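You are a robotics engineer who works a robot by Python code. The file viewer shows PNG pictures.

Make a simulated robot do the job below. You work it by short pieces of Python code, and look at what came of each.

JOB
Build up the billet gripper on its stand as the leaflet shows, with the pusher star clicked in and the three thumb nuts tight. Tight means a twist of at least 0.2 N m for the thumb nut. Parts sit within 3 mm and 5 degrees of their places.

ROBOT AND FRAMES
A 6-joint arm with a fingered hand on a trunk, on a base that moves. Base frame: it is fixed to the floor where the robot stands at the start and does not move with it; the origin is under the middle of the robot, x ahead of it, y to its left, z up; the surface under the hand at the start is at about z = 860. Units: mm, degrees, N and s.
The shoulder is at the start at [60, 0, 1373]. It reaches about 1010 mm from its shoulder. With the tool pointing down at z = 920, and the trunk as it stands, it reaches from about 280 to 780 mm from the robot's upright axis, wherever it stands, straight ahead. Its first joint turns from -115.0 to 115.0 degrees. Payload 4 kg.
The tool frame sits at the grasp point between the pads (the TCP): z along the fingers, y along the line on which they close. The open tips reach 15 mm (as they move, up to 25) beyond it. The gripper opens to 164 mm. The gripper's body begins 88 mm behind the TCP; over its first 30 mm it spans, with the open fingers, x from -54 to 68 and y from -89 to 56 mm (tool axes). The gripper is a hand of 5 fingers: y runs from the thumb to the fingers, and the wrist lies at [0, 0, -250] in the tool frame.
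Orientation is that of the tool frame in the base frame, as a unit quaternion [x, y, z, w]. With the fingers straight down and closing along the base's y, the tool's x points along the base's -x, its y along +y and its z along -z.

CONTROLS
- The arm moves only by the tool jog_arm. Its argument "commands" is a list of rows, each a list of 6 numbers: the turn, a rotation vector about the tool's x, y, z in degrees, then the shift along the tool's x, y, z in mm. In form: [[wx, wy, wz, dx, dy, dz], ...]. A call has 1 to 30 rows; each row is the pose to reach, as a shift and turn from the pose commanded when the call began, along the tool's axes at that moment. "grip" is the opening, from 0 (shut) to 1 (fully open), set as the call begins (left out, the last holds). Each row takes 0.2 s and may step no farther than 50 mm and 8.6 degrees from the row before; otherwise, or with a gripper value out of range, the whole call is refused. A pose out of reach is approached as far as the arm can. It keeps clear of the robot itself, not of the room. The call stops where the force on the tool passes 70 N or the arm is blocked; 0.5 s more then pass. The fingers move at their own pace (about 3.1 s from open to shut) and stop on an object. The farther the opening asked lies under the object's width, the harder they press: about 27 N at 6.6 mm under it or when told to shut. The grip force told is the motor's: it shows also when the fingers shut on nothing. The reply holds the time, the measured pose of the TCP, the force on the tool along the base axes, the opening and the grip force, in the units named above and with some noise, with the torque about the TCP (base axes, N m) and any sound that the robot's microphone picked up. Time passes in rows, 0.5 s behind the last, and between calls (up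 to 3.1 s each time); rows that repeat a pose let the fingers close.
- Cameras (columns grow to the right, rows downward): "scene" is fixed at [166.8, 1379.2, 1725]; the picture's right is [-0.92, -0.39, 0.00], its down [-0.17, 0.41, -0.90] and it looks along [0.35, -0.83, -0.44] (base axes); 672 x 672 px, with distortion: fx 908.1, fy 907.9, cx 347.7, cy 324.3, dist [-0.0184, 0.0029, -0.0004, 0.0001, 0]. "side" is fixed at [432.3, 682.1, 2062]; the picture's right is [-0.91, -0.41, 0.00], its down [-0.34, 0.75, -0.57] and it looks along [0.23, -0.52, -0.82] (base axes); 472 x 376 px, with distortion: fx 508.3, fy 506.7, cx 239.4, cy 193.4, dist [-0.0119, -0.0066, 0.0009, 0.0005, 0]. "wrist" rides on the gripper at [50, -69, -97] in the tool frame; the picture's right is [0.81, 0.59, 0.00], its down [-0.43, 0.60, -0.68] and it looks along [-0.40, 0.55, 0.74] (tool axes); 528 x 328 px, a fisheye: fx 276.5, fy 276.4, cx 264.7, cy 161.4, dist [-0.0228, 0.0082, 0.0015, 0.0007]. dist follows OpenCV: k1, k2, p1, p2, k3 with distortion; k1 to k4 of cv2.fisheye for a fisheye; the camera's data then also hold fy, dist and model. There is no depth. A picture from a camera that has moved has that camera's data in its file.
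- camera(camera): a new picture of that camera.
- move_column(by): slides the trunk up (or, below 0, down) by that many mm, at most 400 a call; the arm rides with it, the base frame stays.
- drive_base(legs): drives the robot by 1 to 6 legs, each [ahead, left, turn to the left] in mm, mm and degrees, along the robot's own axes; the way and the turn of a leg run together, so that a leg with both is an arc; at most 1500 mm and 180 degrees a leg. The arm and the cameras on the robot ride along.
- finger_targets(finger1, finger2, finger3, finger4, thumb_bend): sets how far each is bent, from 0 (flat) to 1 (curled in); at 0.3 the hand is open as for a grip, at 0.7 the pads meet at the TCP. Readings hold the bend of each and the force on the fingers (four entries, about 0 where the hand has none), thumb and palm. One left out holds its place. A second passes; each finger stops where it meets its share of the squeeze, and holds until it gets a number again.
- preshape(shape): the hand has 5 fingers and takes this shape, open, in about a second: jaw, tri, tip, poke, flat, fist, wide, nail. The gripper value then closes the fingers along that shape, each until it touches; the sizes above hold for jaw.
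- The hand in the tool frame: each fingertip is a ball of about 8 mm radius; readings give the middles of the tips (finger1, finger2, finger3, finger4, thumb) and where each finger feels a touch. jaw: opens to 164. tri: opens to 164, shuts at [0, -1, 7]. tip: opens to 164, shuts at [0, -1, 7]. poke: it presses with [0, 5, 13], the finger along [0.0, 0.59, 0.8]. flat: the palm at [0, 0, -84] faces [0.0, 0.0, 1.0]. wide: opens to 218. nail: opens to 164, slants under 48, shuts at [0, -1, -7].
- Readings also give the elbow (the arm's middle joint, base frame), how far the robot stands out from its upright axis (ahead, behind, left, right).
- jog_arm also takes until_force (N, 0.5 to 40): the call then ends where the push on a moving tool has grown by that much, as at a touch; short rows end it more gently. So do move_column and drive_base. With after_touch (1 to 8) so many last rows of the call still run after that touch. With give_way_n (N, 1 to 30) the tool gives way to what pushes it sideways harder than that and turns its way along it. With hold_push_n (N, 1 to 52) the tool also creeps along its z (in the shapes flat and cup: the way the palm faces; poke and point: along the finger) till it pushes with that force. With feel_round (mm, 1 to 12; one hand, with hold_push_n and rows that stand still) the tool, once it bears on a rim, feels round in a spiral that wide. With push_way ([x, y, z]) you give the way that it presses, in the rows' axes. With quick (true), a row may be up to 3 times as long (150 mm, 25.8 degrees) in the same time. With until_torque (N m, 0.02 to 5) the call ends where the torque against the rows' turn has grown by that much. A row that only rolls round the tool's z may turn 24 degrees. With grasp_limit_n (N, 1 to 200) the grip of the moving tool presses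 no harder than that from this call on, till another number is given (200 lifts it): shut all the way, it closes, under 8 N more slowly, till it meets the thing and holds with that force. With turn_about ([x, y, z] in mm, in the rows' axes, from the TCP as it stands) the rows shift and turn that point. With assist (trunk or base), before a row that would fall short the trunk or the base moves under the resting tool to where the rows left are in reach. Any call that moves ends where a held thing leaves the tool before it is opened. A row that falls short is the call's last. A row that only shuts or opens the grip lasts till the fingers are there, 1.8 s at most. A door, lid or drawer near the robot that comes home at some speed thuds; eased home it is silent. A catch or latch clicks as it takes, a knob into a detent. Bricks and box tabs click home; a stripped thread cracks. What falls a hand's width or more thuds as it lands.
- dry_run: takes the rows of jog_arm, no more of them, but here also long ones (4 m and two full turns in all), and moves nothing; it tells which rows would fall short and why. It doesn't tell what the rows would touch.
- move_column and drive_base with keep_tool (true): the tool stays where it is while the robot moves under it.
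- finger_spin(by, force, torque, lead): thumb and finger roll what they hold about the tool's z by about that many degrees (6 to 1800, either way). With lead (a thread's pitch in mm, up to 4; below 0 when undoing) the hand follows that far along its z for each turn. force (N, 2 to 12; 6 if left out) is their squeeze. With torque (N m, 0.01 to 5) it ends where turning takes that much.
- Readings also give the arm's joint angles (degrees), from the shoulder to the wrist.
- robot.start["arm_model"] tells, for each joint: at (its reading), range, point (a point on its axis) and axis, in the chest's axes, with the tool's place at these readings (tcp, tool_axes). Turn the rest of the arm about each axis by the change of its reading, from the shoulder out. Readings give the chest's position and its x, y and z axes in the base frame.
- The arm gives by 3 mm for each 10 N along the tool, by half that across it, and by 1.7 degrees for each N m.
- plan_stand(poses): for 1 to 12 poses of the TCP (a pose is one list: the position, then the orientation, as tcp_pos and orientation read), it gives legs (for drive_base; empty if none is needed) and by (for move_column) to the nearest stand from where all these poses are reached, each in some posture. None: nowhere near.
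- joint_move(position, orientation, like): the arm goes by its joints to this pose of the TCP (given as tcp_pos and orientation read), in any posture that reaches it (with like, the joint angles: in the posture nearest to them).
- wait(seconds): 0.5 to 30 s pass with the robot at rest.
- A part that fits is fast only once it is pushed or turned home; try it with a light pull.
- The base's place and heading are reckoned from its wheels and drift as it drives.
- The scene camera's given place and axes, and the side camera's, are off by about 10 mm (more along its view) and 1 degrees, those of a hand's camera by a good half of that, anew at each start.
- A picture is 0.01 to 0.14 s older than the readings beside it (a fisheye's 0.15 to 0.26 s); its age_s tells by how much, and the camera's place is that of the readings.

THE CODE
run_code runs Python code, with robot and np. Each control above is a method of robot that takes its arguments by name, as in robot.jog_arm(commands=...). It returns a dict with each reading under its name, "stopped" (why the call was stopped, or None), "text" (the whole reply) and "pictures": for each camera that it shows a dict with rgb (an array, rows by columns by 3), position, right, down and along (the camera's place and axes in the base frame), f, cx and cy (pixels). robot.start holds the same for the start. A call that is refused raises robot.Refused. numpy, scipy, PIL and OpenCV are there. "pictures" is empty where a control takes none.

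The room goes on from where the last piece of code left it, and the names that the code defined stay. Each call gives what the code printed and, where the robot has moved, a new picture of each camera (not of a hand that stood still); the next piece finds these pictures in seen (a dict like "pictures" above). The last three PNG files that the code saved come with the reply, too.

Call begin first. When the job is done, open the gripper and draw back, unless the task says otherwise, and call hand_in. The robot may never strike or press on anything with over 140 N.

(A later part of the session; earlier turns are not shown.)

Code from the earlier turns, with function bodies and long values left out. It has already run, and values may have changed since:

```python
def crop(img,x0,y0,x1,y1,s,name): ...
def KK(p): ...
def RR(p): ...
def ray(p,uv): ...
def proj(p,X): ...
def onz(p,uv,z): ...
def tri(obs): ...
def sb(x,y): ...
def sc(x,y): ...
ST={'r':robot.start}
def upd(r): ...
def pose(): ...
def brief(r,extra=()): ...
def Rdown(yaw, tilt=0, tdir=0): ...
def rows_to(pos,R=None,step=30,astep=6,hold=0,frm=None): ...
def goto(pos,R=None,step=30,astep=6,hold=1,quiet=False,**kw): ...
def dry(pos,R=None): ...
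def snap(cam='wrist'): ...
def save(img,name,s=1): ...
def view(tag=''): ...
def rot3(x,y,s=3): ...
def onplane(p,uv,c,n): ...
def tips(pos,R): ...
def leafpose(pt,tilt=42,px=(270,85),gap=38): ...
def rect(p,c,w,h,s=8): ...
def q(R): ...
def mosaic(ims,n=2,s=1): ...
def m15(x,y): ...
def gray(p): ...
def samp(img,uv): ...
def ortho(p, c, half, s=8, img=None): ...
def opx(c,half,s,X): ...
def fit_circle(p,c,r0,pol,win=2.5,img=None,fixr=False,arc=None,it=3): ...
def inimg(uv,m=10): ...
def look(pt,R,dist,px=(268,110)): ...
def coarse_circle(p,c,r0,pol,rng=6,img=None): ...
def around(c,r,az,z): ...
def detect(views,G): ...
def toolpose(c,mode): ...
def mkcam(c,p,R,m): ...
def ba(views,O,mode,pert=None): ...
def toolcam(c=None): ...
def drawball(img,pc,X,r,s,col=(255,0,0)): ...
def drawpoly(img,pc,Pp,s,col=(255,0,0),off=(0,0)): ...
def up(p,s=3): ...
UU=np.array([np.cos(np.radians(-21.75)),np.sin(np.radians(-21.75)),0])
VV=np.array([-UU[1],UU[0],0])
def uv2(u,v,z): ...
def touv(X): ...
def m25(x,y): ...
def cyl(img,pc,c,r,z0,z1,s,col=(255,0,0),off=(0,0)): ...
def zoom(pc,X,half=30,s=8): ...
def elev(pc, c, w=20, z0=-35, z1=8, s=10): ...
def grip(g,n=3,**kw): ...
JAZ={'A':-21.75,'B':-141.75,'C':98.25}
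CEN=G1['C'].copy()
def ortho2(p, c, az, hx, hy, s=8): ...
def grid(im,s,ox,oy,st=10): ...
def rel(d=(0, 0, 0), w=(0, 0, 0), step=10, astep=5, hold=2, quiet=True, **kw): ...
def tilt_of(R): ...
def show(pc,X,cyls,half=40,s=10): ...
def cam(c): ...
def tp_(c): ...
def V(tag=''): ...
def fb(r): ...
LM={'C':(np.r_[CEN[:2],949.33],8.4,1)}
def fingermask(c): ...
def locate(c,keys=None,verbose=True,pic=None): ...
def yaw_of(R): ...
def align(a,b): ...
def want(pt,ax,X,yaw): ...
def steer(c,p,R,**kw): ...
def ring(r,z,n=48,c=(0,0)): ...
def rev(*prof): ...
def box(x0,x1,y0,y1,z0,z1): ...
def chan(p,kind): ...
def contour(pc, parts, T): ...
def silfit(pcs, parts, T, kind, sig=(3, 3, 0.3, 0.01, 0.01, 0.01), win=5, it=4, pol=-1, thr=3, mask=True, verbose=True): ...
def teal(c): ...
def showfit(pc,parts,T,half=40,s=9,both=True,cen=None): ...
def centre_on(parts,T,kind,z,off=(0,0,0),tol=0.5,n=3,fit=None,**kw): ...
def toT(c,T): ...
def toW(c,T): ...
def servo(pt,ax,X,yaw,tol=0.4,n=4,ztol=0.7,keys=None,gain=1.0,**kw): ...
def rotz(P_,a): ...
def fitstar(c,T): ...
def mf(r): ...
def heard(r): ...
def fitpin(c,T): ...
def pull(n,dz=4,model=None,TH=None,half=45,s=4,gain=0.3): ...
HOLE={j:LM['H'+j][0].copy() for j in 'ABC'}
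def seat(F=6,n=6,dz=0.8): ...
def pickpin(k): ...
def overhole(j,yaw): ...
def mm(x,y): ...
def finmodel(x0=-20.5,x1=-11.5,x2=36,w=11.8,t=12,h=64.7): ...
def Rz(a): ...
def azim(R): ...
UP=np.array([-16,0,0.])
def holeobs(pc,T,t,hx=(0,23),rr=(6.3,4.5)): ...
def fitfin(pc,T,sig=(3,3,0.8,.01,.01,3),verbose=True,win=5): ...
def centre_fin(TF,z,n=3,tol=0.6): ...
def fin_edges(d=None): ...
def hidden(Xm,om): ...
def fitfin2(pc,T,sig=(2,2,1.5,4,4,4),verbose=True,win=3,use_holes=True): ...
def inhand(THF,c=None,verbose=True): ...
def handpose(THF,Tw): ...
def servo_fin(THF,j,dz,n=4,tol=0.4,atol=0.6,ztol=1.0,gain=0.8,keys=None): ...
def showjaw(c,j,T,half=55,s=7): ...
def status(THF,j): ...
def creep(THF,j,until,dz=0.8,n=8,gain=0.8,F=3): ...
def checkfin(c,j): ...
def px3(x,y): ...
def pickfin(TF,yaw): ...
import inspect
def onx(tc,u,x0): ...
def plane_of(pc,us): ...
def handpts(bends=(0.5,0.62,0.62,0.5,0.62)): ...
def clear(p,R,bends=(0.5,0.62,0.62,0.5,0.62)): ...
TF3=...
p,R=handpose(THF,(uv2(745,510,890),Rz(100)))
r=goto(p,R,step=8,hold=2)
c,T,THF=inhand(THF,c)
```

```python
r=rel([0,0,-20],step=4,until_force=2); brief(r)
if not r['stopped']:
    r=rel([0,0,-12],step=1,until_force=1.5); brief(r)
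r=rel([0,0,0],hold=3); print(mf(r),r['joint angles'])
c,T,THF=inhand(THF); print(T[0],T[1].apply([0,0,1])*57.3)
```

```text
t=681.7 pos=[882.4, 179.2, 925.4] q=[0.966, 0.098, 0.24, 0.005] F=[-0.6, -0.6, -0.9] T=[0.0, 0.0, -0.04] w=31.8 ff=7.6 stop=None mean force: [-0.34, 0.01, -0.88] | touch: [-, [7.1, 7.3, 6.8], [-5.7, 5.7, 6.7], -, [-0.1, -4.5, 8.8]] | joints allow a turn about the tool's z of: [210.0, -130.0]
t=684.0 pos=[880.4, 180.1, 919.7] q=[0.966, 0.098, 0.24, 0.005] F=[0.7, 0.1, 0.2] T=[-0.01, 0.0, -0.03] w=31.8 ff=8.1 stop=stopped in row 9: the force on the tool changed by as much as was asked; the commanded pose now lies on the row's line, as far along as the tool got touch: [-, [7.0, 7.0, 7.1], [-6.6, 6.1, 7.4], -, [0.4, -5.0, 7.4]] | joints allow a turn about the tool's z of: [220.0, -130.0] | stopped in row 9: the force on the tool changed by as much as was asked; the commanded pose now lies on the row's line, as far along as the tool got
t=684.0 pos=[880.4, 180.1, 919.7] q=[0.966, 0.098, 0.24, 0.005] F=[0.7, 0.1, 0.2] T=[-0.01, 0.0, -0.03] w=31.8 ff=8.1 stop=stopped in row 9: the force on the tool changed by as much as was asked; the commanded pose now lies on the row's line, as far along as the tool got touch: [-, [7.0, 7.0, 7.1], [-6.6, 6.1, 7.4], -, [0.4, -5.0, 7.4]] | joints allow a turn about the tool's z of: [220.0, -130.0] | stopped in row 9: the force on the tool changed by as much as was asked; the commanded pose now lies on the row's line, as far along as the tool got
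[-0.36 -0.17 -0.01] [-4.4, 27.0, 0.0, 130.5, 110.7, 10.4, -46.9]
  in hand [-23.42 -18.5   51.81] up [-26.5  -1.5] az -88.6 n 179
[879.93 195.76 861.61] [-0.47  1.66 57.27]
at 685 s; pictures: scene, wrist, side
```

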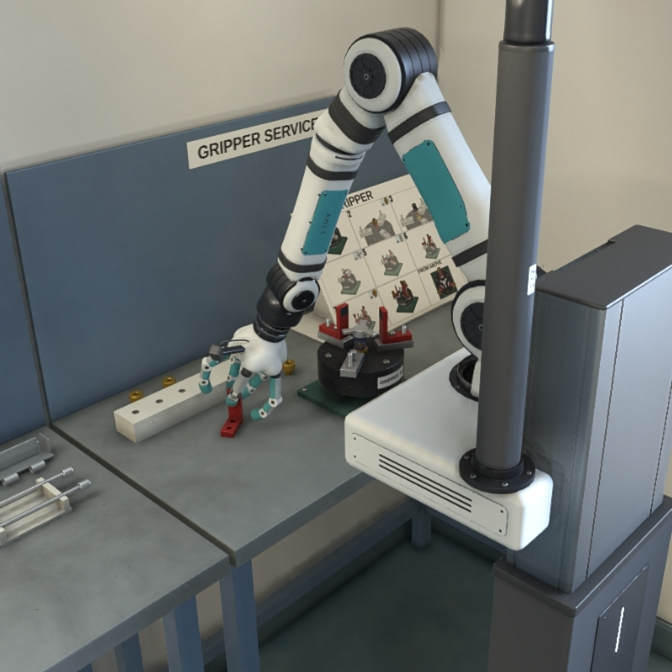

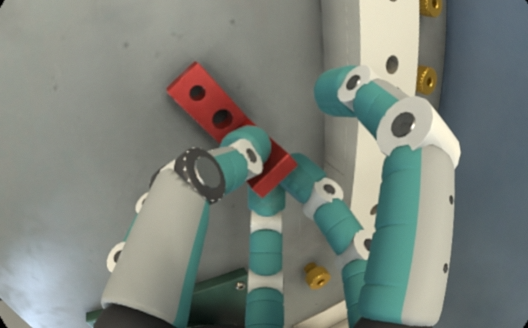

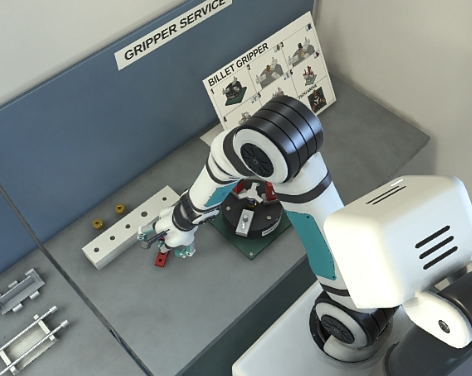

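```python
r=rel([0,0,-0.7],hold=3); print(mf(r))
r=upd(robot.finger_targets(finger2=0.6,finger3=0.6,thumb_bend=0.6)); fb(r)
r=upd(robot.wait(seconds=1)); fb(r)
c=V(); TF3=fitfin(c,(np.r_[T[0][:2],860.4],Rz(azim(T[1]))))
r=rel([0,0,45],step=5,until_force=3); brief(r)
yaw3=azim(TF3[1])-270
g=TF3[0]+TF3[1].apply(UP)
r=goto([g[0],g[1],1010],Rdown(yaw3),astep=2.5); print(r['joint angles'])
r=upd(robot.preshape(shape='tip')); r=grip(0.25,n=12); fb(r); print(r['fingertips'])
```

```text
[-0.16  0.24  0.31]
   w 33.1 ff [0.0, 0.0, 0.0, 0.0, 0.0, 0.0] tips [[14.8, 21.1, 6.6], [-14.6, 20.1, 7.4], [0.5, -26.6, 6.8]] ['mean force: [-0.21, -0.07, 0.05]'] None
   w 33.5 ff [0.0, 0.1, 0.1, 0.2, 0.0, 0.0] tips [[16.0, 23.1, 7.5], [-15.8, 22.9, 7.1], [0.0, -28.1, 7.3]] ['mean force: [0.2, 0.08, -0.14]'] None
  fin [879.86 196.41 861.22] az 99.88 up [-0.  0.] n 143 holes 1 mad 0.26
t=690.4 pos=[879.6, 178.9, 963.1] q=[0.966, 0.098, 0.24, 0.005] F=[0.3, 0.1, 0.0] T=[0.0, 0.03, -0.01] w=33.5 ff=0.1 stop=None mean force: [-0.25, 0.1, 0.2] | joints allow a turn about the tool's z of: [180.0, -160.0]
t=693.1 pos=[884.9, 181.1, 1010.8] q=[0.996, 0.086, 0.001, 0.0] F=[0.4, -0.2, 0.0] T=[0.02, 0.02, -0.01] w=33.5 ff=0.0 stop=None joints allow a turn about the tool's z of: [100.0, -240.0]
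[-9.3, 23.7, 0.0, 109.7, 0.1, 46.6, 68.4]
   w 42.7 ff [0.1, 0.0, 0.1, 0.0, 0.1, 0.0] tips [[17.3, 22.6, 6.5], [-16.5, 23.0, 5.8], [0.1, -28.1, 6.1]] ['mean force: [0.1, 0.0, 0.01]'] None
[[111.1, -35.7, -8.4], [17.3, 22.6, 6.5], [-16.5, 23.0, 5.8], [-113.3, -37.3, -10.7], [0.1, -28.1, 6.1]]
at 698 s; pictures: scene, wrist, side
```

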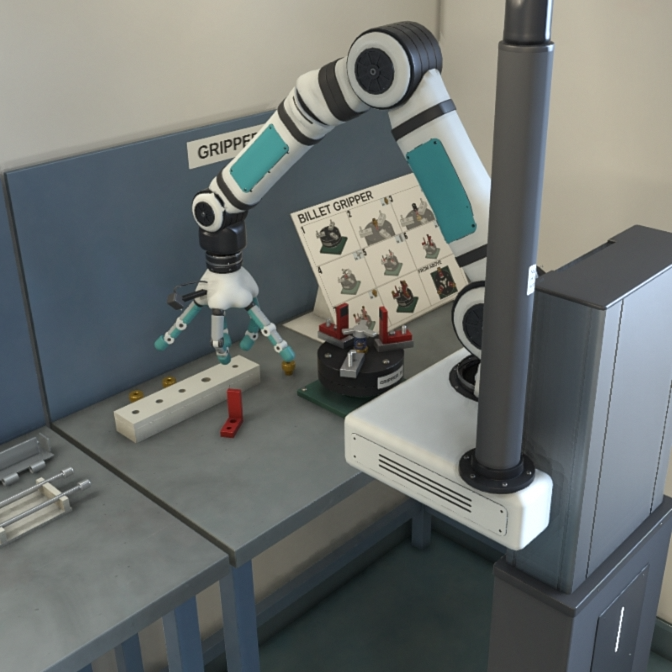

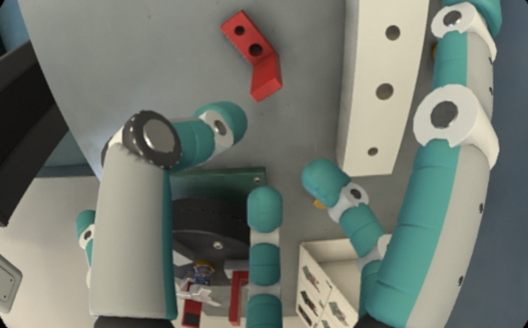

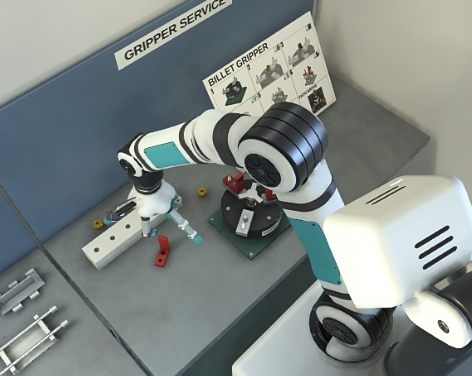

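```python
c,T,THF=pickfin(TF3,yaw3)
save(up(c,2),'a.png')
```

```text
tips uv [[829.0, 583.0, 928.0], [779.0, 485.0, 914.0], [751.0, 467.0, 914.0], [637.0, 467.0, 931.0], [738.0, 519.0, 914.0]]
  fin [879.78 196.15 859.95] az 99.69 up [-0. -0.] n 176 holes 2 mad 0.14
  err [  1.01  -1.65 -27.05] dyaw -0.04
  fin [881.16 197.78 859.53] az 99.69 up [-0.  0.] n 185 holes 2 mad 0.14
  err [ 1.57 -0.19  0.38] dyaw -0.1
  fin [881.51 195.87 861.72] az 99.71 up [-0. -0.] n 183 holes 2 mad 0.09
  err [ 0.16 -0.81  0.71] dyaw -0.11
  fin [880.94 196.59 860.67] az 99.71 up [ 0. -0.] n 178 holes 2 mad 0.08
  err [ 0.07  0.21 -0.44] dyaw -0.11
[  0.26 -17.15  60.05]
   w 10.9 ff [0.0, 8.0, 7.9, 0.0, 12.5, 0.0] tips [[6.7, 8.9, 6.6], [-6.6, 9.8, 5.7], [-0.1, -11.9, 5.5]] ['mean force: [0.04, 0.02, 0.09]', 'touch: [-, [4.4, 5.6, 6.3], [-5.5, 5.3, 6.2], -, [-0.2, -6.4, 5.4]]'] None
   w 10.9 ff [0.0, 7.9, 7.8, 0.0, 12.6, 0.0] tips [[6.7, 8.9, 6.6], [-6.6, 9.8, 5.7], [-0.1, -11.9, 5.5]] ['mean force: [-0.18, 0.18, -0.62]', 'touch: [-, [5.4, 4.8, 6.2], [-4.5, 3.9, 6.7], -, [0.2, -7.3, 6.4]]'] None
  fin [881.68 194.73 868.64] az 99.85 up [-0.29  0.57] n 163 holes 2 mad 0.16
  in hand [  0.05 -16.42  60.04] up [0.4 1.8] az -90.6 n 291
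at 710 s; pictures: scene, wrist, side, a.png
```

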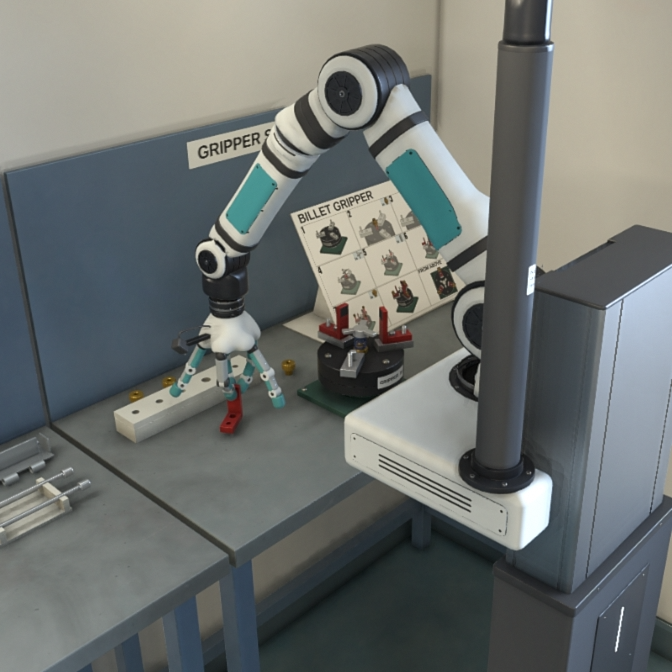

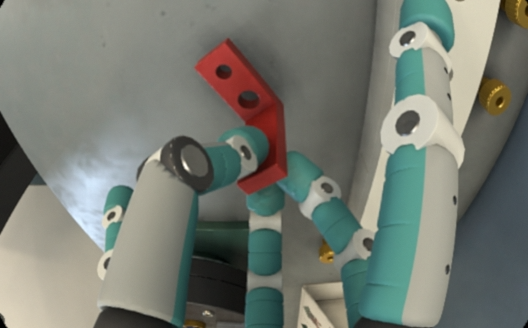

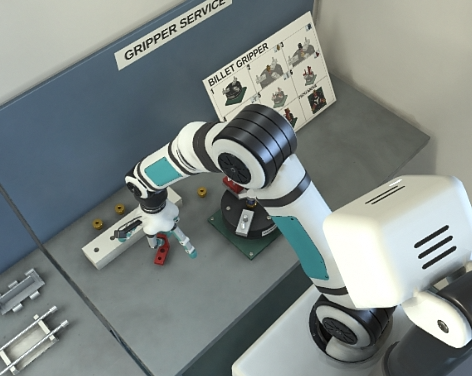

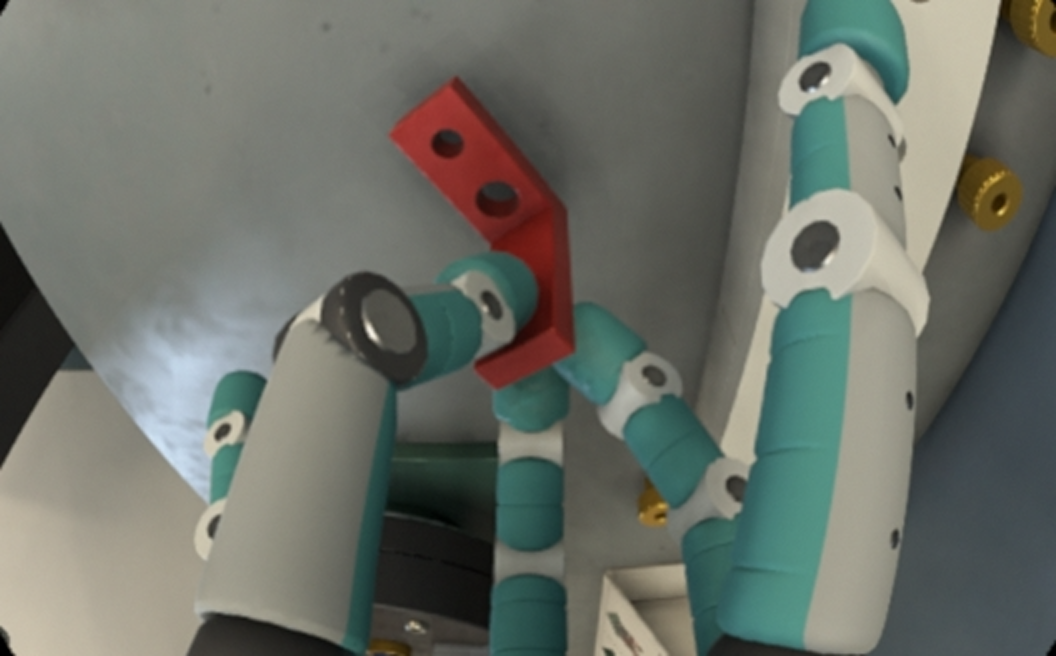

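```python
j='C'
r=rel([0,0,150],step=15); fb(r)
p,R=handpose(THF,(HOLE[j]+[0,0,48],Rz(JAZ[j])))
r=goto(p+[0,0,15],R,step=20,astep=3); 
r=goto(p,R,step=5,hold=2,until_force=3); print(r['joint angles'])
c,T,THF=servo_fin(THF,j,41)
save(showjaw(c,j,T),'a.png')
```

```text
w 10.4 ff [0.0, 7.8, 7.7, 0.0, 13.1, 0.0] tips [[6.7, 8.9, 6.6], [-6.4, 8.1, 5.7], [-0.1, -11.9, 5.5]] ['mean force: [0.16, -0.41, -0.58]', 'touch: [-, [6.5, 4.4, 6.4], [-5.7, 5.3, 6.5], -, [-0.5, -6.8, 6.1]]'] None
t=715.6 pos=[705.4, 49.6, 1087.1] q=[0.998, 0.069, -0.006, -0.014] F=[-0.3, -0.1, -0.4] T=[0.03, 0.0, 0.01] w=10.5 ff=13.5 stop=None touch: [-, [6.1, 3.7, 5.8], [-5.2, 4.7, 6.0], -, [-0.3, -7.3, 5.7]] | joints allow a turn about the tool's z of: [120.0, -210.0]
t=716.9 pos=[703.5, 51.1, 1070.9] q=[0.997, 0.069, -0.003, -0.015] F=[0.0, -0.2, -1.6] T=[0.0, 0.0, 0.02] w=9.3 ff=14.5 stop=None mean force: [0.0, -0.03, -0.83] | touch: [-, [5.8, 3.6, 5.5], [-6.4, 4.1, 6.4], -, [0.6, -7.4, 5.8]] | joints allow a turn about the tool's z of: [120.0, -210.0]
[16.3, 3.2, 0.0, 127.3, 1.5, 50.9, 43.8]
loc ['SA', 'SC', 'P1'] corr [-0.19  0.45 -1.03  0.05  0.01  0.04] res 0.16 P [ 703.18   52.03 1069.62] tilt [-1.78 -0.45] yaw -172.05
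  pin [-1.48  1.52  7.4 ] stud [-1.72  1.47  6.81] rot [ 1.55 -0.4  -0.61] | hand [  0.6  -17.29  58.17] [-0.4  3.3] F [ 0.   -0.03 -0.83]
  pin [-0.21  0.36 -0.64] stud [-0.11  0.38 -0.58] rot [-0.18  0.09  0.26] | hand [  0.42 -17.21  58.44] [-0.5  3.2] F [ 0.39  0.02 -0.56]
  pin [0.36 0.53 0.01] stud [0.55 0.56 0.09] rot [-0.24  0.22  0.46] | hand [  0.42 -17.17  58.42] [-0.4  3.2] F [-0.16 -0.27 -0.64]
  pin [ 0.01 -0.31 -0.6 ] stud [ 0.03 -0.3  -0.39] rot [-0.49 -0.33  0.06] | hand [  0.25 -17.03  59.18] [-0.3  2.8] F [ 0.27  0.18 -0.6 ]
at 720 s; pictures: scene, wrist, side, a.png
```

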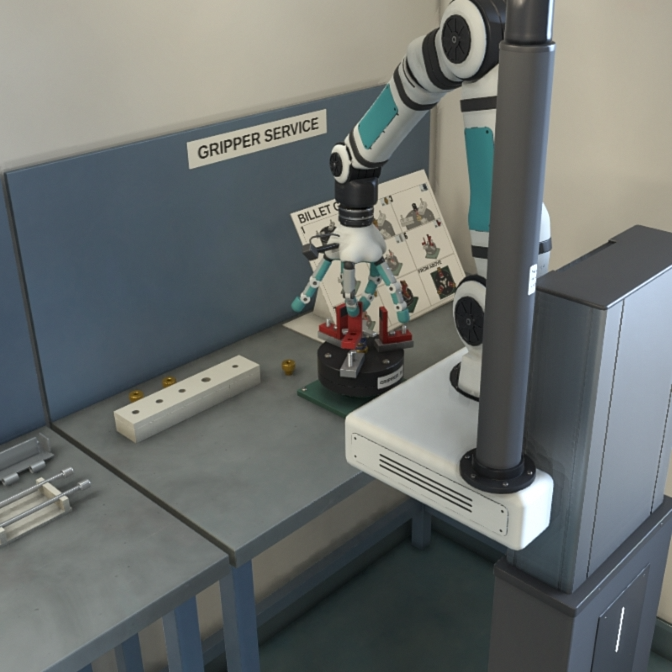

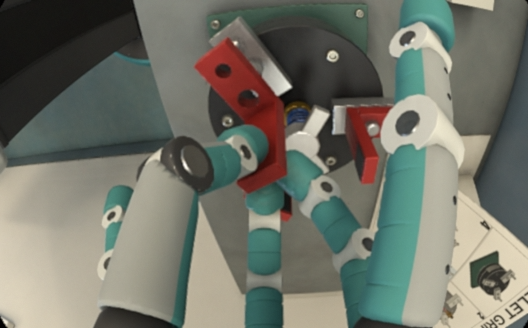

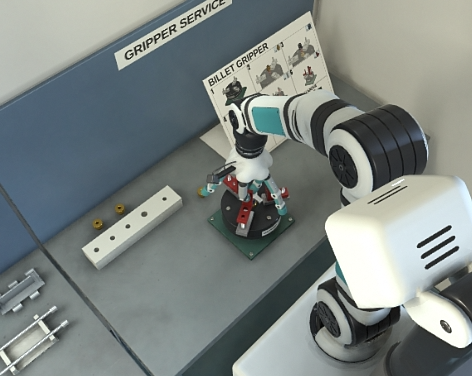

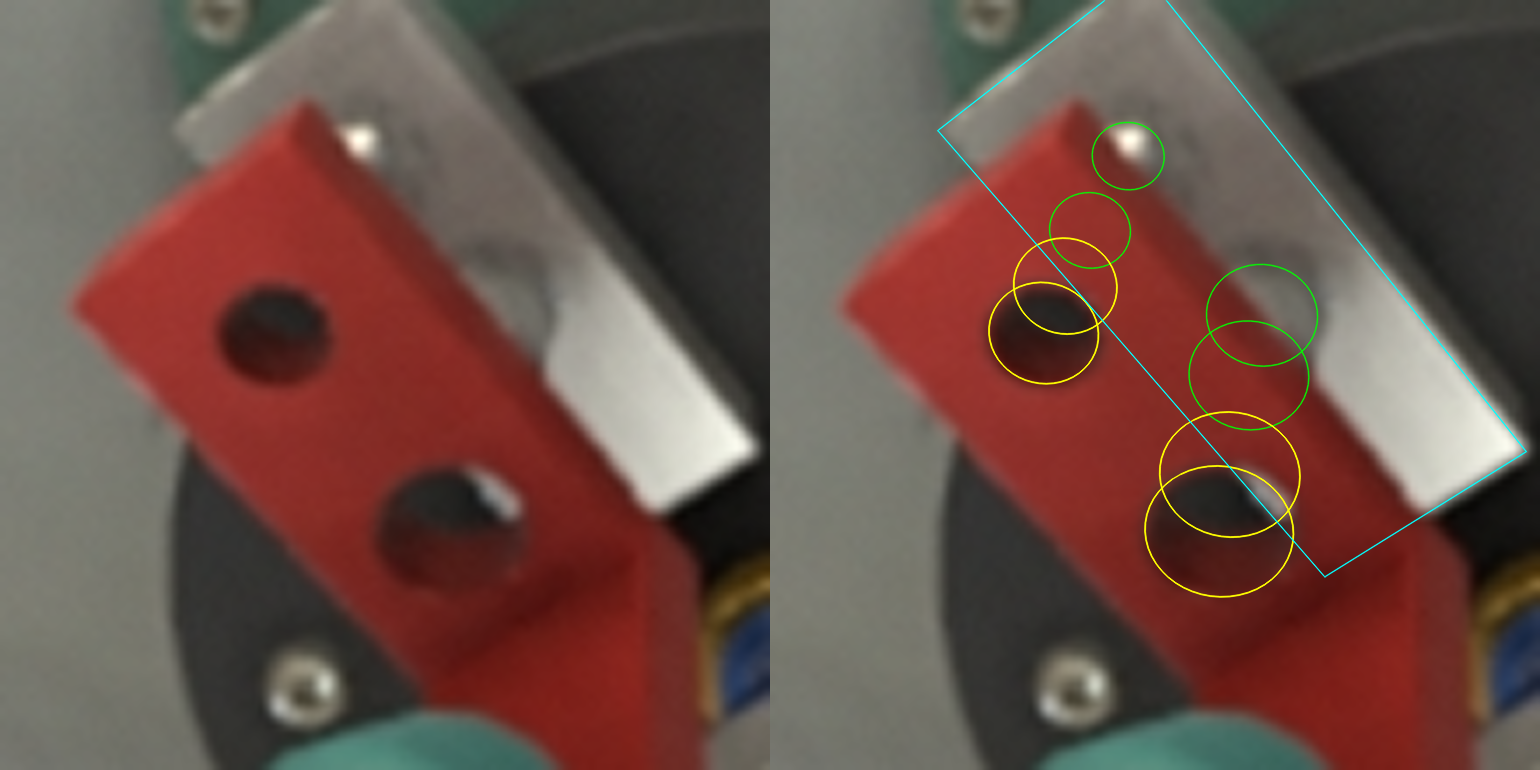

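```python
c,T,THF=servo_fin(THF,j,31)
c,T,THF,ep=creep(THF,j,22,n=14)
fb(ST['r'])
save(showjaw(c,j,T),'a.png')
```

```text
loc ['SA', 'SB', 'SC', 'P0', 'P1'] corr [-0.5  -0.5   0.   -0.01 -0.03 -0.1 ] res 0.39 P [ 704.79   48.89 1062.11] tilt [-3.3  -0.37] yaw -172.45
  pin [ 0.04 -0.31  9.5 ] stud [ 0.05 -0.31  9.72] rot [-0.5  -0.32  0.05] | hand [  0.28 -17.06  59.07] [-0.3  2.8] F [ 0.27  0.18 -0.6 ]
  pin [-0.62 -0.76  0.41] stud [-0.64 -0.76  0.26] rot [ 0.42 -0.26 -0.06] | hand [  0.35 -17.07  58.71] [-0.4  3.1] F [ 0.27  0.17 -1.12]
  pin [ 0.52 -0.63  0.25] stud [ 0.48 -0.64 -0.1 ] rot [ 0.94 -0.43 -0.11] | hand [  0.38 -17.    58.61] [-0.7  3.6] F [-0.2   0.29 -0.42]
  pin [-0.45  0.53  0.95] stud [-0.51  0.52  1.04] rot [-0.32  0.53 -0.14] | hand [  0.45 -17.07  58.48] [-0.4  3.2] F [-0.14  0.19 -0.63]
  pin [ 1.12 -0.33 -0.31] stud [ 1.08 -0.34 -0.26] rot [-0.12 -0.07 -0.11] | hand [  0.52 -17.15  58.32] [-0.4  3.2] F [-0.08 -0.22 -0.23]
  pin [ 1.18 -0.25 30.82] stud [ 1.11 -0.26 30.77] rot [ 0.12 -0.03 -0.16] | hand [  0.6  -17.15  58.08] [-0.4  3.4] F [-0.08 -0.22 -0.23] []
  pin [-0.46  0.19 30.68] stud [-0.49  0.18 30.65] rot [ 0.09 -0.15 -0.07] | hand [  0.48 -17.15  58.34] [-0.6  3.4] F [-0.16  0.   -1.13] []
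  pin [-0.36  0.31 30.78] stud [-0.4   0.3  30.87] rot [-0.21 -0.2  -0.08] | hand [  0.46 -17.2   58.38] [-0.5  3.1] F [ 0.06  0.1  -0.56] []
  pin [ 1.27 -0.77 29.88] stud [ 1.21 -0.78 29.88] rot [ 0.02 -0.13 -0.14] | hand [  0.5  -17.1   58.37] [-0.5  3.3] F [ 0.26 -0.16 -0.64] []
  pin [-0.26 -0.   29.98] stud [-0.28 -0.01 30.02] rot [-0.11  0.   -0.05] | hand [  0.52 -17.21  58.34] [-0.4  3.2] F [-0.17  0.19 -0.81] []
  pin [-0.31 -0.72 28.14] stud [-0.34 -0.72 28.31] rot [-0.46  0.15 -0.07] | hand [  0.35 -17.07  58.85] [-0.4  2.9] F [ 0.1  -0.02 -0.83] []
  pin [-0.22  0.2  28.43] stud [-0.22  0.2  28.59] rot [-0.37 -0.12  0.  ] | hand [  0.39 -17.17  58.67] [-0.5  2.9] F [-0.29  0.03 -0.47] []
  pin [ 0.53  1.3  27.9 ] stud [ 0.48  1.29 28.01] rot [-0.26 -0.16 -0.11] | hand [  0.42 -17.3   58.28] [-0.5  3.1] F [-0.15  0.2  -0.65] []
  pin [-0.27 -0.25 28.22] stud [-0.3  -0.25 28.35] rot [-0.28 -0.29 -0.09] | hand [  0.36 -17.35  58.03] [-0.7  3. ] F [-0.09  0.09 -0.5 ] []
  pin [ 0.14 -0.44 27.52] stud [ 0.09 -0.44 27.64] rot [-0.25 -0.37 -0.11] | hand [  0.42 -17.4   57.96] [-0.7  3.1] F [ 0.13  0.47 -0.6 ] []
  pin [-0.28  0.31 26.43] stud [-0.34  0.3  26.57] rot [-0.31 -0.36 -0.15] | hand [  0.41 -17.49  57.99] [-0.6  3. ] F [ 0.34  0.01 -0.61] []
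  pin [-0.09  0.25 25.64] stud [-0.16  0.24 25.77] rot [-0.29 -0.18 -0.17] | hand [  0.46 -17.52  57.86] [-0.6  3. ] F [ 0.23  0.11 -1.16] []
  pin [ 0.03  0.07 25.16] stud [-0.06  0.06 25.22] rot [-0.12 -0.26 -0.22] | hand [  0.53 -17.55  57.66] [-0.6  3.2] F [-0.01  0.21 -1.14] []
  pin [ 0.06 -0.35 23.38] stud [ 0.1  -0.35 23.53] rot [-0.31 -0.47  0.11] | hand [  0.29 -17.33  58.3 ] [-0.7  2.9] F [-0.02  0.11 -0.59] []
  pin [ 0.06 -0.49 22.37] stud [ 0.02 -0.49 22.57] rot [-0.45 -0.37 -0.1 ] | hand [  0.38 -17.43  58.19] [-0.6  2.9] F [ 0.    0.25 -1.1 ] []
   w 9.3 ff [0.0, 8.0, 8.4, 0.0, 14.4, 0.0] tips [[6.7, 8.9, 6.6], [-6.4, 8.1, 5.7], [-0.1, -11.9, 5.5]] ['mean force: [0.0, 0.25, -1.1]', 'touch: [-, [6.6, 3.6, 5.8], [-6.3, 4.0, 5.0], -, [0.6, -7.4, 5.8]]'] None
at 735 s; pictures: scene, wrist, side, a.png
```

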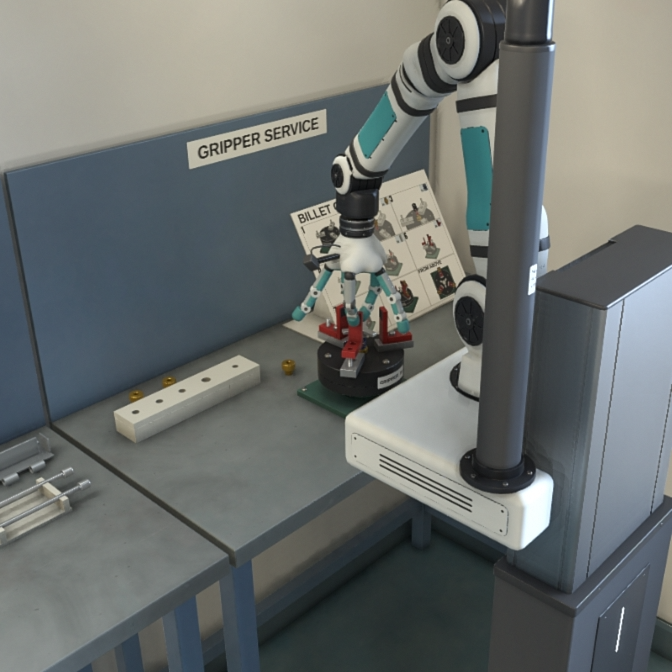

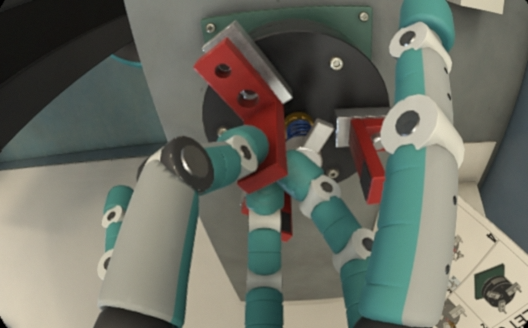

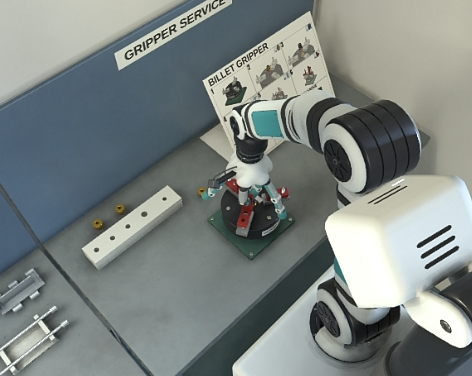

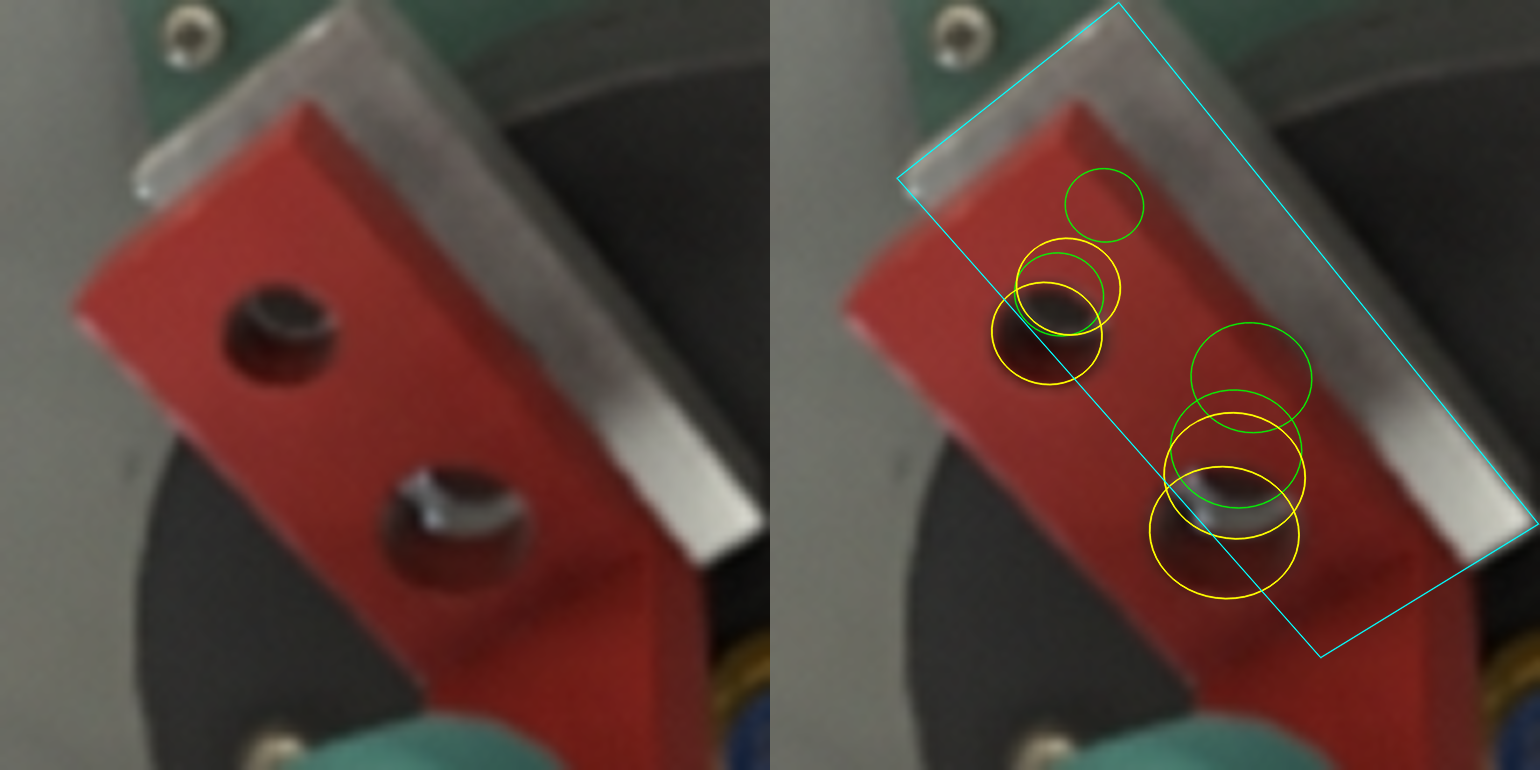

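```python
c,T,THF,ep=creep(THF,j,15.5,dz=1.5,n=8)
if ep[2]<16.5 and mf(ST['r'])[2]<1.5:
    r=rel([0,0,-ep[2]-2],step=1,until_force=4); brief(r)
    r=seat(F=7,n=8); brief(r)
c=locate(V()); print(c['P'])
T=checkfin(c,j)
save(showjaw(c,j,T),'a.png')
```

```text
pin [ 0.1  -0.5  22.62] stud [ 0.08 -0.51 22.75] rot [-0.25 -0.44 -0.07] | hand [  0.43 -17.43  57.93] [-0.7  3. ] F [ 0.    0.25 -1.1 ] []
  pin [-0.    0.07 21.44] stud [-0.02  0.06 21.59] rot [-0.3  -0.41 -0.05] | hand [  0.43 -17.49  57.99] [-0.7  2.9] F [ 0.1   0.4  -0.49] []
  pin [-0.17 -0.41 19.32] stud [-0.13 -0.4  19.68] rot [-0.85 -0.44  0.11] | hand [  0.2  -17.36  58.7 ] [-0.7  2.5] F [-0.02 -0.23 -0.75] []
  pin [ 0.62  0.58 17.83] stud [ 0.67  0.58 18.21] rot [-0.87 -0.51  0.14] | hand [  0.12 -17.34  58.85] [-0.8  2.4] F [-0.25  0.16 -0.44] []
  pin [-0.06 -0.62 17.54] stud [-0.16 -0.64 17.78] rot [-0.5  -0.55 -0.26] | hand [  0.14 -17.2   58.39] [-0.8  2.8] F [-0.25 -0.04 -0.75] []
  pin [-0.45  0.7  17.5 ] stud [-0.56  0.68 17.73] rot [-0.51 -0.55 -0.28] | hand [  0.01 -17.19  58.57] [-0.9  2.7] F [ 0.23 -0.02 -0.41] []
  pin [ 0.58 -0.3  16.53] stud [ 0.52 -0.31 16.94] rot [-0.91 -0.68 -0.16] | hand [ -0.3  -17.07  59.18] [-0.9  2.3] F [-0.1   0.37 -0.86] []
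  pin [-0.07 -0.5  14.8 ] stud [-0.19 -0.52 15.14] rot [-0.78 -0.54 -0.31] | hand [  0.02 -17.15  58.78] [-0.8  2.5] F [ 0.12  0.1  -0.61] []
t=745.1 pos=[704.6, 47.4, 1023.0] q=[0.997, 0.067, 0.001, -0.029] F=[0.2, 0.5, 0.3] T=[-0.01, -0.02, 0.01] w=9.9 ff=14.0 stop=stopped in row 16: the force on the tool changed by as much as was asked; the commanded pose now lies on the row's line, as far along as the tool got touch: [-, [6.2, 3.8, 6.4], [-6.3, 3.8, 6.4], -, [0.6, -6.6, 6.1]] | joints allow a turn about the tool's z of: [130.0, -210.0] | stopped in row 16: the force on the tool changed by as much as was asked; the commanded pose now lies on the row's line, as far along as the tool got
t=745.1 pos=[704.6, 47.4, 1023.0] q=[0.997, 0.067, 0.001, -0.029] F=[0.2, 0.5, 0.3] T=[-0.01, -0.02, 0.01] w=9.9 ff=14.0 stop=stopped in row 16: the force on the tool changed by as much as was asked; the commanded pose now lies on the row's line, as far along as the tool got touch: [-, [6.2, 3.8, 6.4], [-6.3, 3.8, 6.4], -, [0.6, -6.6, 6.1]] | joints allow a turn about the tool's z of: [130.0, -210.0] | stopped in row 16: the force on the tool changed by as much as was asked; the commanded pose now lies on the row's line, as far along as the tool got
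  down [705.6, 48.3, 1023.3] [ 0.08 -0.09  1.69] [] 9.9
  down [705.8, 48.1, 1023.0] [-0.1   0.04  3.94] [] 10.5
  down [705.9, 47.8, 1022.8] [0.2  0.54 5.68] [] 10.6
  down [704.9, 49.1, 1023.3] [0.08 0.24 6.74] [] 10.6
  down [705.1, 48.8, 1023.1] [-0.32  0.3   8.76] [] 10.5
t=750.4 pos=[704.7, 48.8, 1023.5] q=[0.997, 0.066, 0.002, -0.029] F=[0.5, 0.0, 4.2] T=[-0.03, 0.03, -0.04] w=10.5 ff=13.3 stop=None mean force: [0.68, 0.44, 4.15] | touch: [-, [6.4, 4.9, 6.2], [-5.6, 3.8, 6.2], -, [0.4, -6.9, 4.9]] | joints allow a turn about the tool's z of: [130.0, -210.0]
loc ['SA', 'P0', 'P1'] corr [ 0.28 -0.45 -0.15 -0.09 -0.06 -0.02] res 0.1 P [ 704.4    49.03 1022.75] tilt [-3.22  0.07] yaw -172.43
[ 704.4    49.03 1022.75]
C off [-0.08  0.41  3.37] rot [-1.79  1.55  0.79]
at 750 s; pictures: scene, wrist, side, a.png
```

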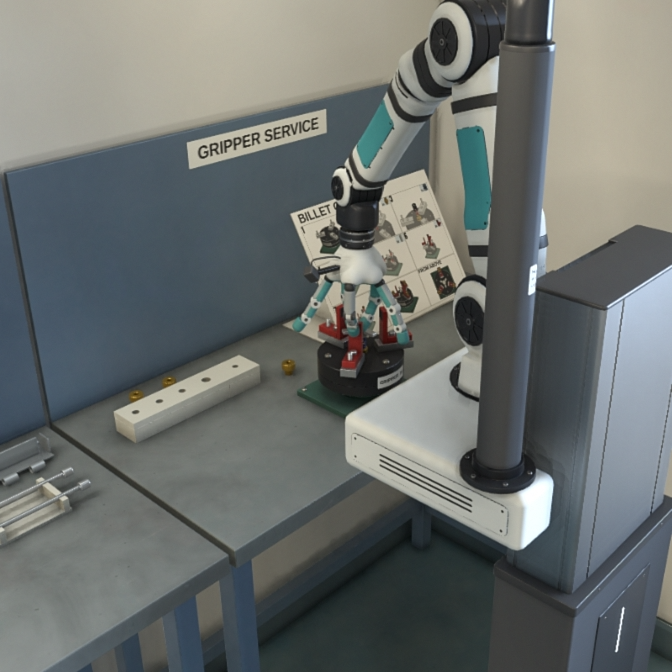

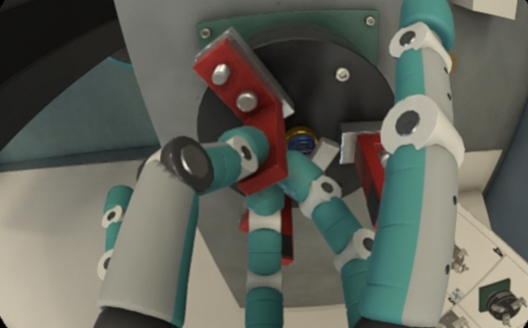

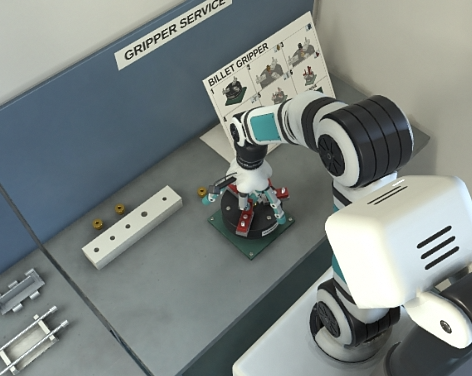

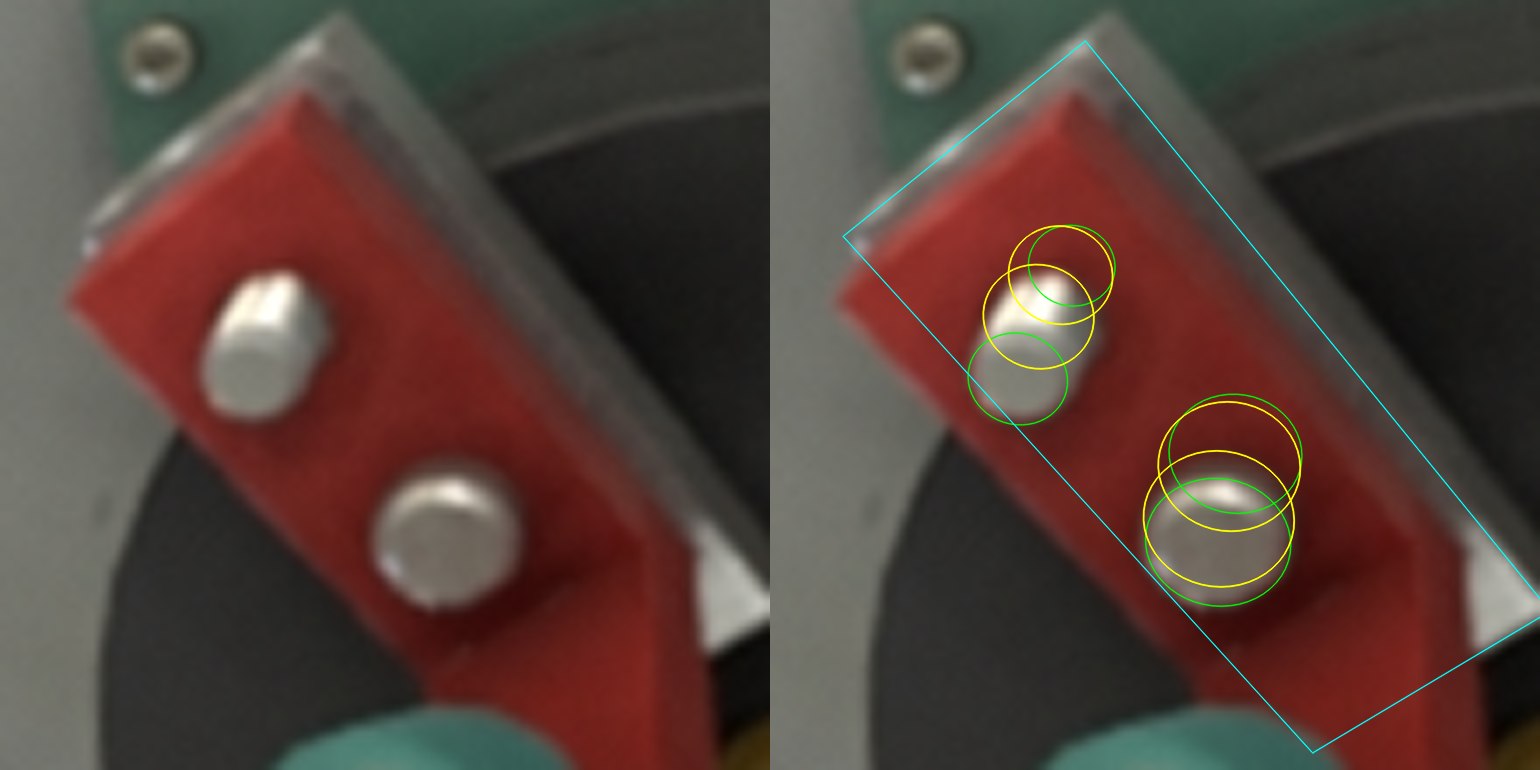

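```python
r=rel([0,0,0.8]); r=grip(0.14,n=5); fb(r)
r=rel([0,0,40],step=5,until_force=4); brief(r)
r=grip(0.5)
r=goto(uv2(700,400,1050),Rdown(-171.75),hold=2)
c=locate(V())
for k in 'ABC':
    try: checkfin(c,k)
    except Exception as e: print(k,e)
save(up(c,3),'a.png')
s=snap('scene'); im,_=zoom(s,CEN+[0,0,35],70,9); save(im,'b.png')
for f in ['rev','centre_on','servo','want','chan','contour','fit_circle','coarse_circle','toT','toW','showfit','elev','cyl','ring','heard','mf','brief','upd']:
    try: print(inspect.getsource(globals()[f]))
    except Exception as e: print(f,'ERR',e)
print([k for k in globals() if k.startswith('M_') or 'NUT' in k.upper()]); print(LM)
```

```text
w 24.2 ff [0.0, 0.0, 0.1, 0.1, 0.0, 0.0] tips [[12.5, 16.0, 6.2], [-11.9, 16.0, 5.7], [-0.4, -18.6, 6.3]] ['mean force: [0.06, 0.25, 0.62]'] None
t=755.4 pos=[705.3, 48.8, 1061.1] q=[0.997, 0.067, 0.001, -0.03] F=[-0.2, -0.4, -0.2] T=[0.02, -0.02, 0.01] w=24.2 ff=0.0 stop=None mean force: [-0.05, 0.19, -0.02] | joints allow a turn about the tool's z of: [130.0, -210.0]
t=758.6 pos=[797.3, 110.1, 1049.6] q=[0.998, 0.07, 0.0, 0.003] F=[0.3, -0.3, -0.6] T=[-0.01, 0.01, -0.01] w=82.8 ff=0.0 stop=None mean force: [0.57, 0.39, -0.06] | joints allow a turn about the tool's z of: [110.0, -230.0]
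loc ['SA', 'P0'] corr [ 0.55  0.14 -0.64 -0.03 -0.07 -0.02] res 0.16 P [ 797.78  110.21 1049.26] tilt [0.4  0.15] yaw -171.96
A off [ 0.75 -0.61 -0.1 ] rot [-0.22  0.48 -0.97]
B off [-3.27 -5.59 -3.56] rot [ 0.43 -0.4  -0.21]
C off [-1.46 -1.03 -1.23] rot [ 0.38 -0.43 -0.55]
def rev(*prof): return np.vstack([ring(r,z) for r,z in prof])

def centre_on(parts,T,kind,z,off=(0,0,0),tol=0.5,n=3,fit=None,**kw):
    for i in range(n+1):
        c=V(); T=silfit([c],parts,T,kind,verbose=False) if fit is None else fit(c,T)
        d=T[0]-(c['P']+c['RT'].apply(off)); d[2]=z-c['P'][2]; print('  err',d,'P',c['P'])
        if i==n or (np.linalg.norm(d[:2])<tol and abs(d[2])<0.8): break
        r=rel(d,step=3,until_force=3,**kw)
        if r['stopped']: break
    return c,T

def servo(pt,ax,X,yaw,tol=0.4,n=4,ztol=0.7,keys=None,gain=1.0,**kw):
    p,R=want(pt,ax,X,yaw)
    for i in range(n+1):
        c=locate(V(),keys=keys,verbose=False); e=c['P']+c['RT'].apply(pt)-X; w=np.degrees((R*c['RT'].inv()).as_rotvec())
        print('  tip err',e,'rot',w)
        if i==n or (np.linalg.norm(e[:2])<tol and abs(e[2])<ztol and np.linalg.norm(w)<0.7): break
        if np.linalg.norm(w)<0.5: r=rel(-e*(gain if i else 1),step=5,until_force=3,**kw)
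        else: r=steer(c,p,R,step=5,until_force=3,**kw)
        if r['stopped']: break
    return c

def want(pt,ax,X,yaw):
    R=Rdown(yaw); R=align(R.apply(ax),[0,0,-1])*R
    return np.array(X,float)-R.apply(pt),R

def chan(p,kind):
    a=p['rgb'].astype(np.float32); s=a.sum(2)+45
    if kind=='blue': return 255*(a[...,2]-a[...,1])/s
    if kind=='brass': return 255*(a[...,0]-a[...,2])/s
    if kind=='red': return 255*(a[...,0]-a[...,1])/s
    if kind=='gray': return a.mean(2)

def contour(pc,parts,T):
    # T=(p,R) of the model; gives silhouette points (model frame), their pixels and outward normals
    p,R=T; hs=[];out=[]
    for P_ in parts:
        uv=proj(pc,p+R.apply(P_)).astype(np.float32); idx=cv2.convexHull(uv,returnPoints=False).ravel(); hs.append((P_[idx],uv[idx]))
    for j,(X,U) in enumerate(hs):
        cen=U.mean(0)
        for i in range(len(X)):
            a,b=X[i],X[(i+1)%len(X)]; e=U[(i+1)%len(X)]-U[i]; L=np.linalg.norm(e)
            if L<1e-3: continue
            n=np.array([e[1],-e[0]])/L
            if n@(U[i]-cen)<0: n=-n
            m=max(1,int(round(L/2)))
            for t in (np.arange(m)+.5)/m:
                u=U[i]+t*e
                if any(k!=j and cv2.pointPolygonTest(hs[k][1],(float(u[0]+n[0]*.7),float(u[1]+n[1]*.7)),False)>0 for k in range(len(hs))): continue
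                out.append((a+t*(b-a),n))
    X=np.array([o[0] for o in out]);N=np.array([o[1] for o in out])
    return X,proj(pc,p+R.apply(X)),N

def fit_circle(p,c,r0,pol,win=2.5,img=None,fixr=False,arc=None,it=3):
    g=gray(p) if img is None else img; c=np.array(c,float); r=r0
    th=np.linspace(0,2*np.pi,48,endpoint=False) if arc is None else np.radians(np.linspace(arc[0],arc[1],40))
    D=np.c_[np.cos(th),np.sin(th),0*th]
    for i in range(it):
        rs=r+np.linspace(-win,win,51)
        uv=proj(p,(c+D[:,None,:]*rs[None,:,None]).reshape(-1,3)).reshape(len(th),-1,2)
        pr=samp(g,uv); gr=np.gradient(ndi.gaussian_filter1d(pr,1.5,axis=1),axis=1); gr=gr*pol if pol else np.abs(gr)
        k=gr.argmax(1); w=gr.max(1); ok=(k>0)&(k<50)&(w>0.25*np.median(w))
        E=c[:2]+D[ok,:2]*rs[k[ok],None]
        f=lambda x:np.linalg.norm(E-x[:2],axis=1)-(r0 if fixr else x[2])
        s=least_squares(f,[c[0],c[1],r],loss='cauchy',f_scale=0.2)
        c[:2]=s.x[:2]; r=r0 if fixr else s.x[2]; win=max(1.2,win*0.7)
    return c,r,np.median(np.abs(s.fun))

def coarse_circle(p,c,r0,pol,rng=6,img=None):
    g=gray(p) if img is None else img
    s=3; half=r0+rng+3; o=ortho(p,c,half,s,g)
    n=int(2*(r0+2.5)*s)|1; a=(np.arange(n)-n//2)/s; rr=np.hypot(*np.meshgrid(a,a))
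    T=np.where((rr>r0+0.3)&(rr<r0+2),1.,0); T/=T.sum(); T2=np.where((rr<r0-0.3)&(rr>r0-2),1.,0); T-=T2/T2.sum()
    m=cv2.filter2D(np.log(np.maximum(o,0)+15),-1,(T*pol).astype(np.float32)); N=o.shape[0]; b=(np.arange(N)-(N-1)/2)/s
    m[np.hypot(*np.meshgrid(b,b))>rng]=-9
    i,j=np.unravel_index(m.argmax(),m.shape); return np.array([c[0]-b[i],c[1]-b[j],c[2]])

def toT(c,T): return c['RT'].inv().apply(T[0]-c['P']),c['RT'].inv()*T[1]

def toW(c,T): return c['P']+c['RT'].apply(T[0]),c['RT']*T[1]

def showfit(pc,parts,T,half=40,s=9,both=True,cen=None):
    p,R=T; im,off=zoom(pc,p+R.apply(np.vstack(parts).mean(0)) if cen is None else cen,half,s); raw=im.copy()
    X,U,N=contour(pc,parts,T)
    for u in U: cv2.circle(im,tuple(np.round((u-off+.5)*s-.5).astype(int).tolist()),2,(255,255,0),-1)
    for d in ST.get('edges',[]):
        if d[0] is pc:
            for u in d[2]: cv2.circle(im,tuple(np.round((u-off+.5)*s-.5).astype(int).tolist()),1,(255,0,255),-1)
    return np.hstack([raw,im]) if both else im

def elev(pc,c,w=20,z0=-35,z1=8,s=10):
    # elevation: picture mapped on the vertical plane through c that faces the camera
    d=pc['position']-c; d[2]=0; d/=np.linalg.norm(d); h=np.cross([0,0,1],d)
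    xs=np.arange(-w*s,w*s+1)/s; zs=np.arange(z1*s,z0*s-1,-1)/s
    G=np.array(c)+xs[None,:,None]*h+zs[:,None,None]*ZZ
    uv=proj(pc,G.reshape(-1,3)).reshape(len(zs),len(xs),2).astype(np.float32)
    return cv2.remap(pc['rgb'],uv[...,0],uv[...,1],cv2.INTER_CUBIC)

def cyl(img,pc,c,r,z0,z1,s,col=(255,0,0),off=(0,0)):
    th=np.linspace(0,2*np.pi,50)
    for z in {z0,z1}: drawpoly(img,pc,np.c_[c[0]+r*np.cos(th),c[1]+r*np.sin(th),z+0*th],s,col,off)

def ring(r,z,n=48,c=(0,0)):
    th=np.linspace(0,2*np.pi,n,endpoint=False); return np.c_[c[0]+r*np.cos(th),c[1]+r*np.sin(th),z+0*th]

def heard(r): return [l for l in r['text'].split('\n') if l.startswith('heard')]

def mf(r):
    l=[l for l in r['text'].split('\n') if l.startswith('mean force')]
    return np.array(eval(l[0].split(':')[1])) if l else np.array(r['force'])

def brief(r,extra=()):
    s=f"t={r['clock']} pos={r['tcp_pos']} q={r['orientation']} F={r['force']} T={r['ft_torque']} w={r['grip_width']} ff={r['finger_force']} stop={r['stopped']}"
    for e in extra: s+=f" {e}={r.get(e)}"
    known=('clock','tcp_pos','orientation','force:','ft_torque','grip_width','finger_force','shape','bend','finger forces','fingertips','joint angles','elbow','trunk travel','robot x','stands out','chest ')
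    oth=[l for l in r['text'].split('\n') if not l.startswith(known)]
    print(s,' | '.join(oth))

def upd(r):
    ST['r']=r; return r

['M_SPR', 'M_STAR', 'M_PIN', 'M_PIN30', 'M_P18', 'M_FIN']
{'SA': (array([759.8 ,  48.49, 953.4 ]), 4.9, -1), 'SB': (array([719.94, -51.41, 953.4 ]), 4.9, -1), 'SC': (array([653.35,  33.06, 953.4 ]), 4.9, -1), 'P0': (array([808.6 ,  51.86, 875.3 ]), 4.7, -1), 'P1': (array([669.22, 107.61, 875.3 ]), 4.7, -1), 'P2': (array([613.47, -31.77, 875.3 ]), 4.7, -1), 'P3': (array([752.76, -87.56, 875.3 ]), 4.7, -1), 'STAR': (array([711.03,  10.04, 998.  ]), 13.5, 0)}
at 759 s; pictures: scene, wrist, side, a.png, b.png
```

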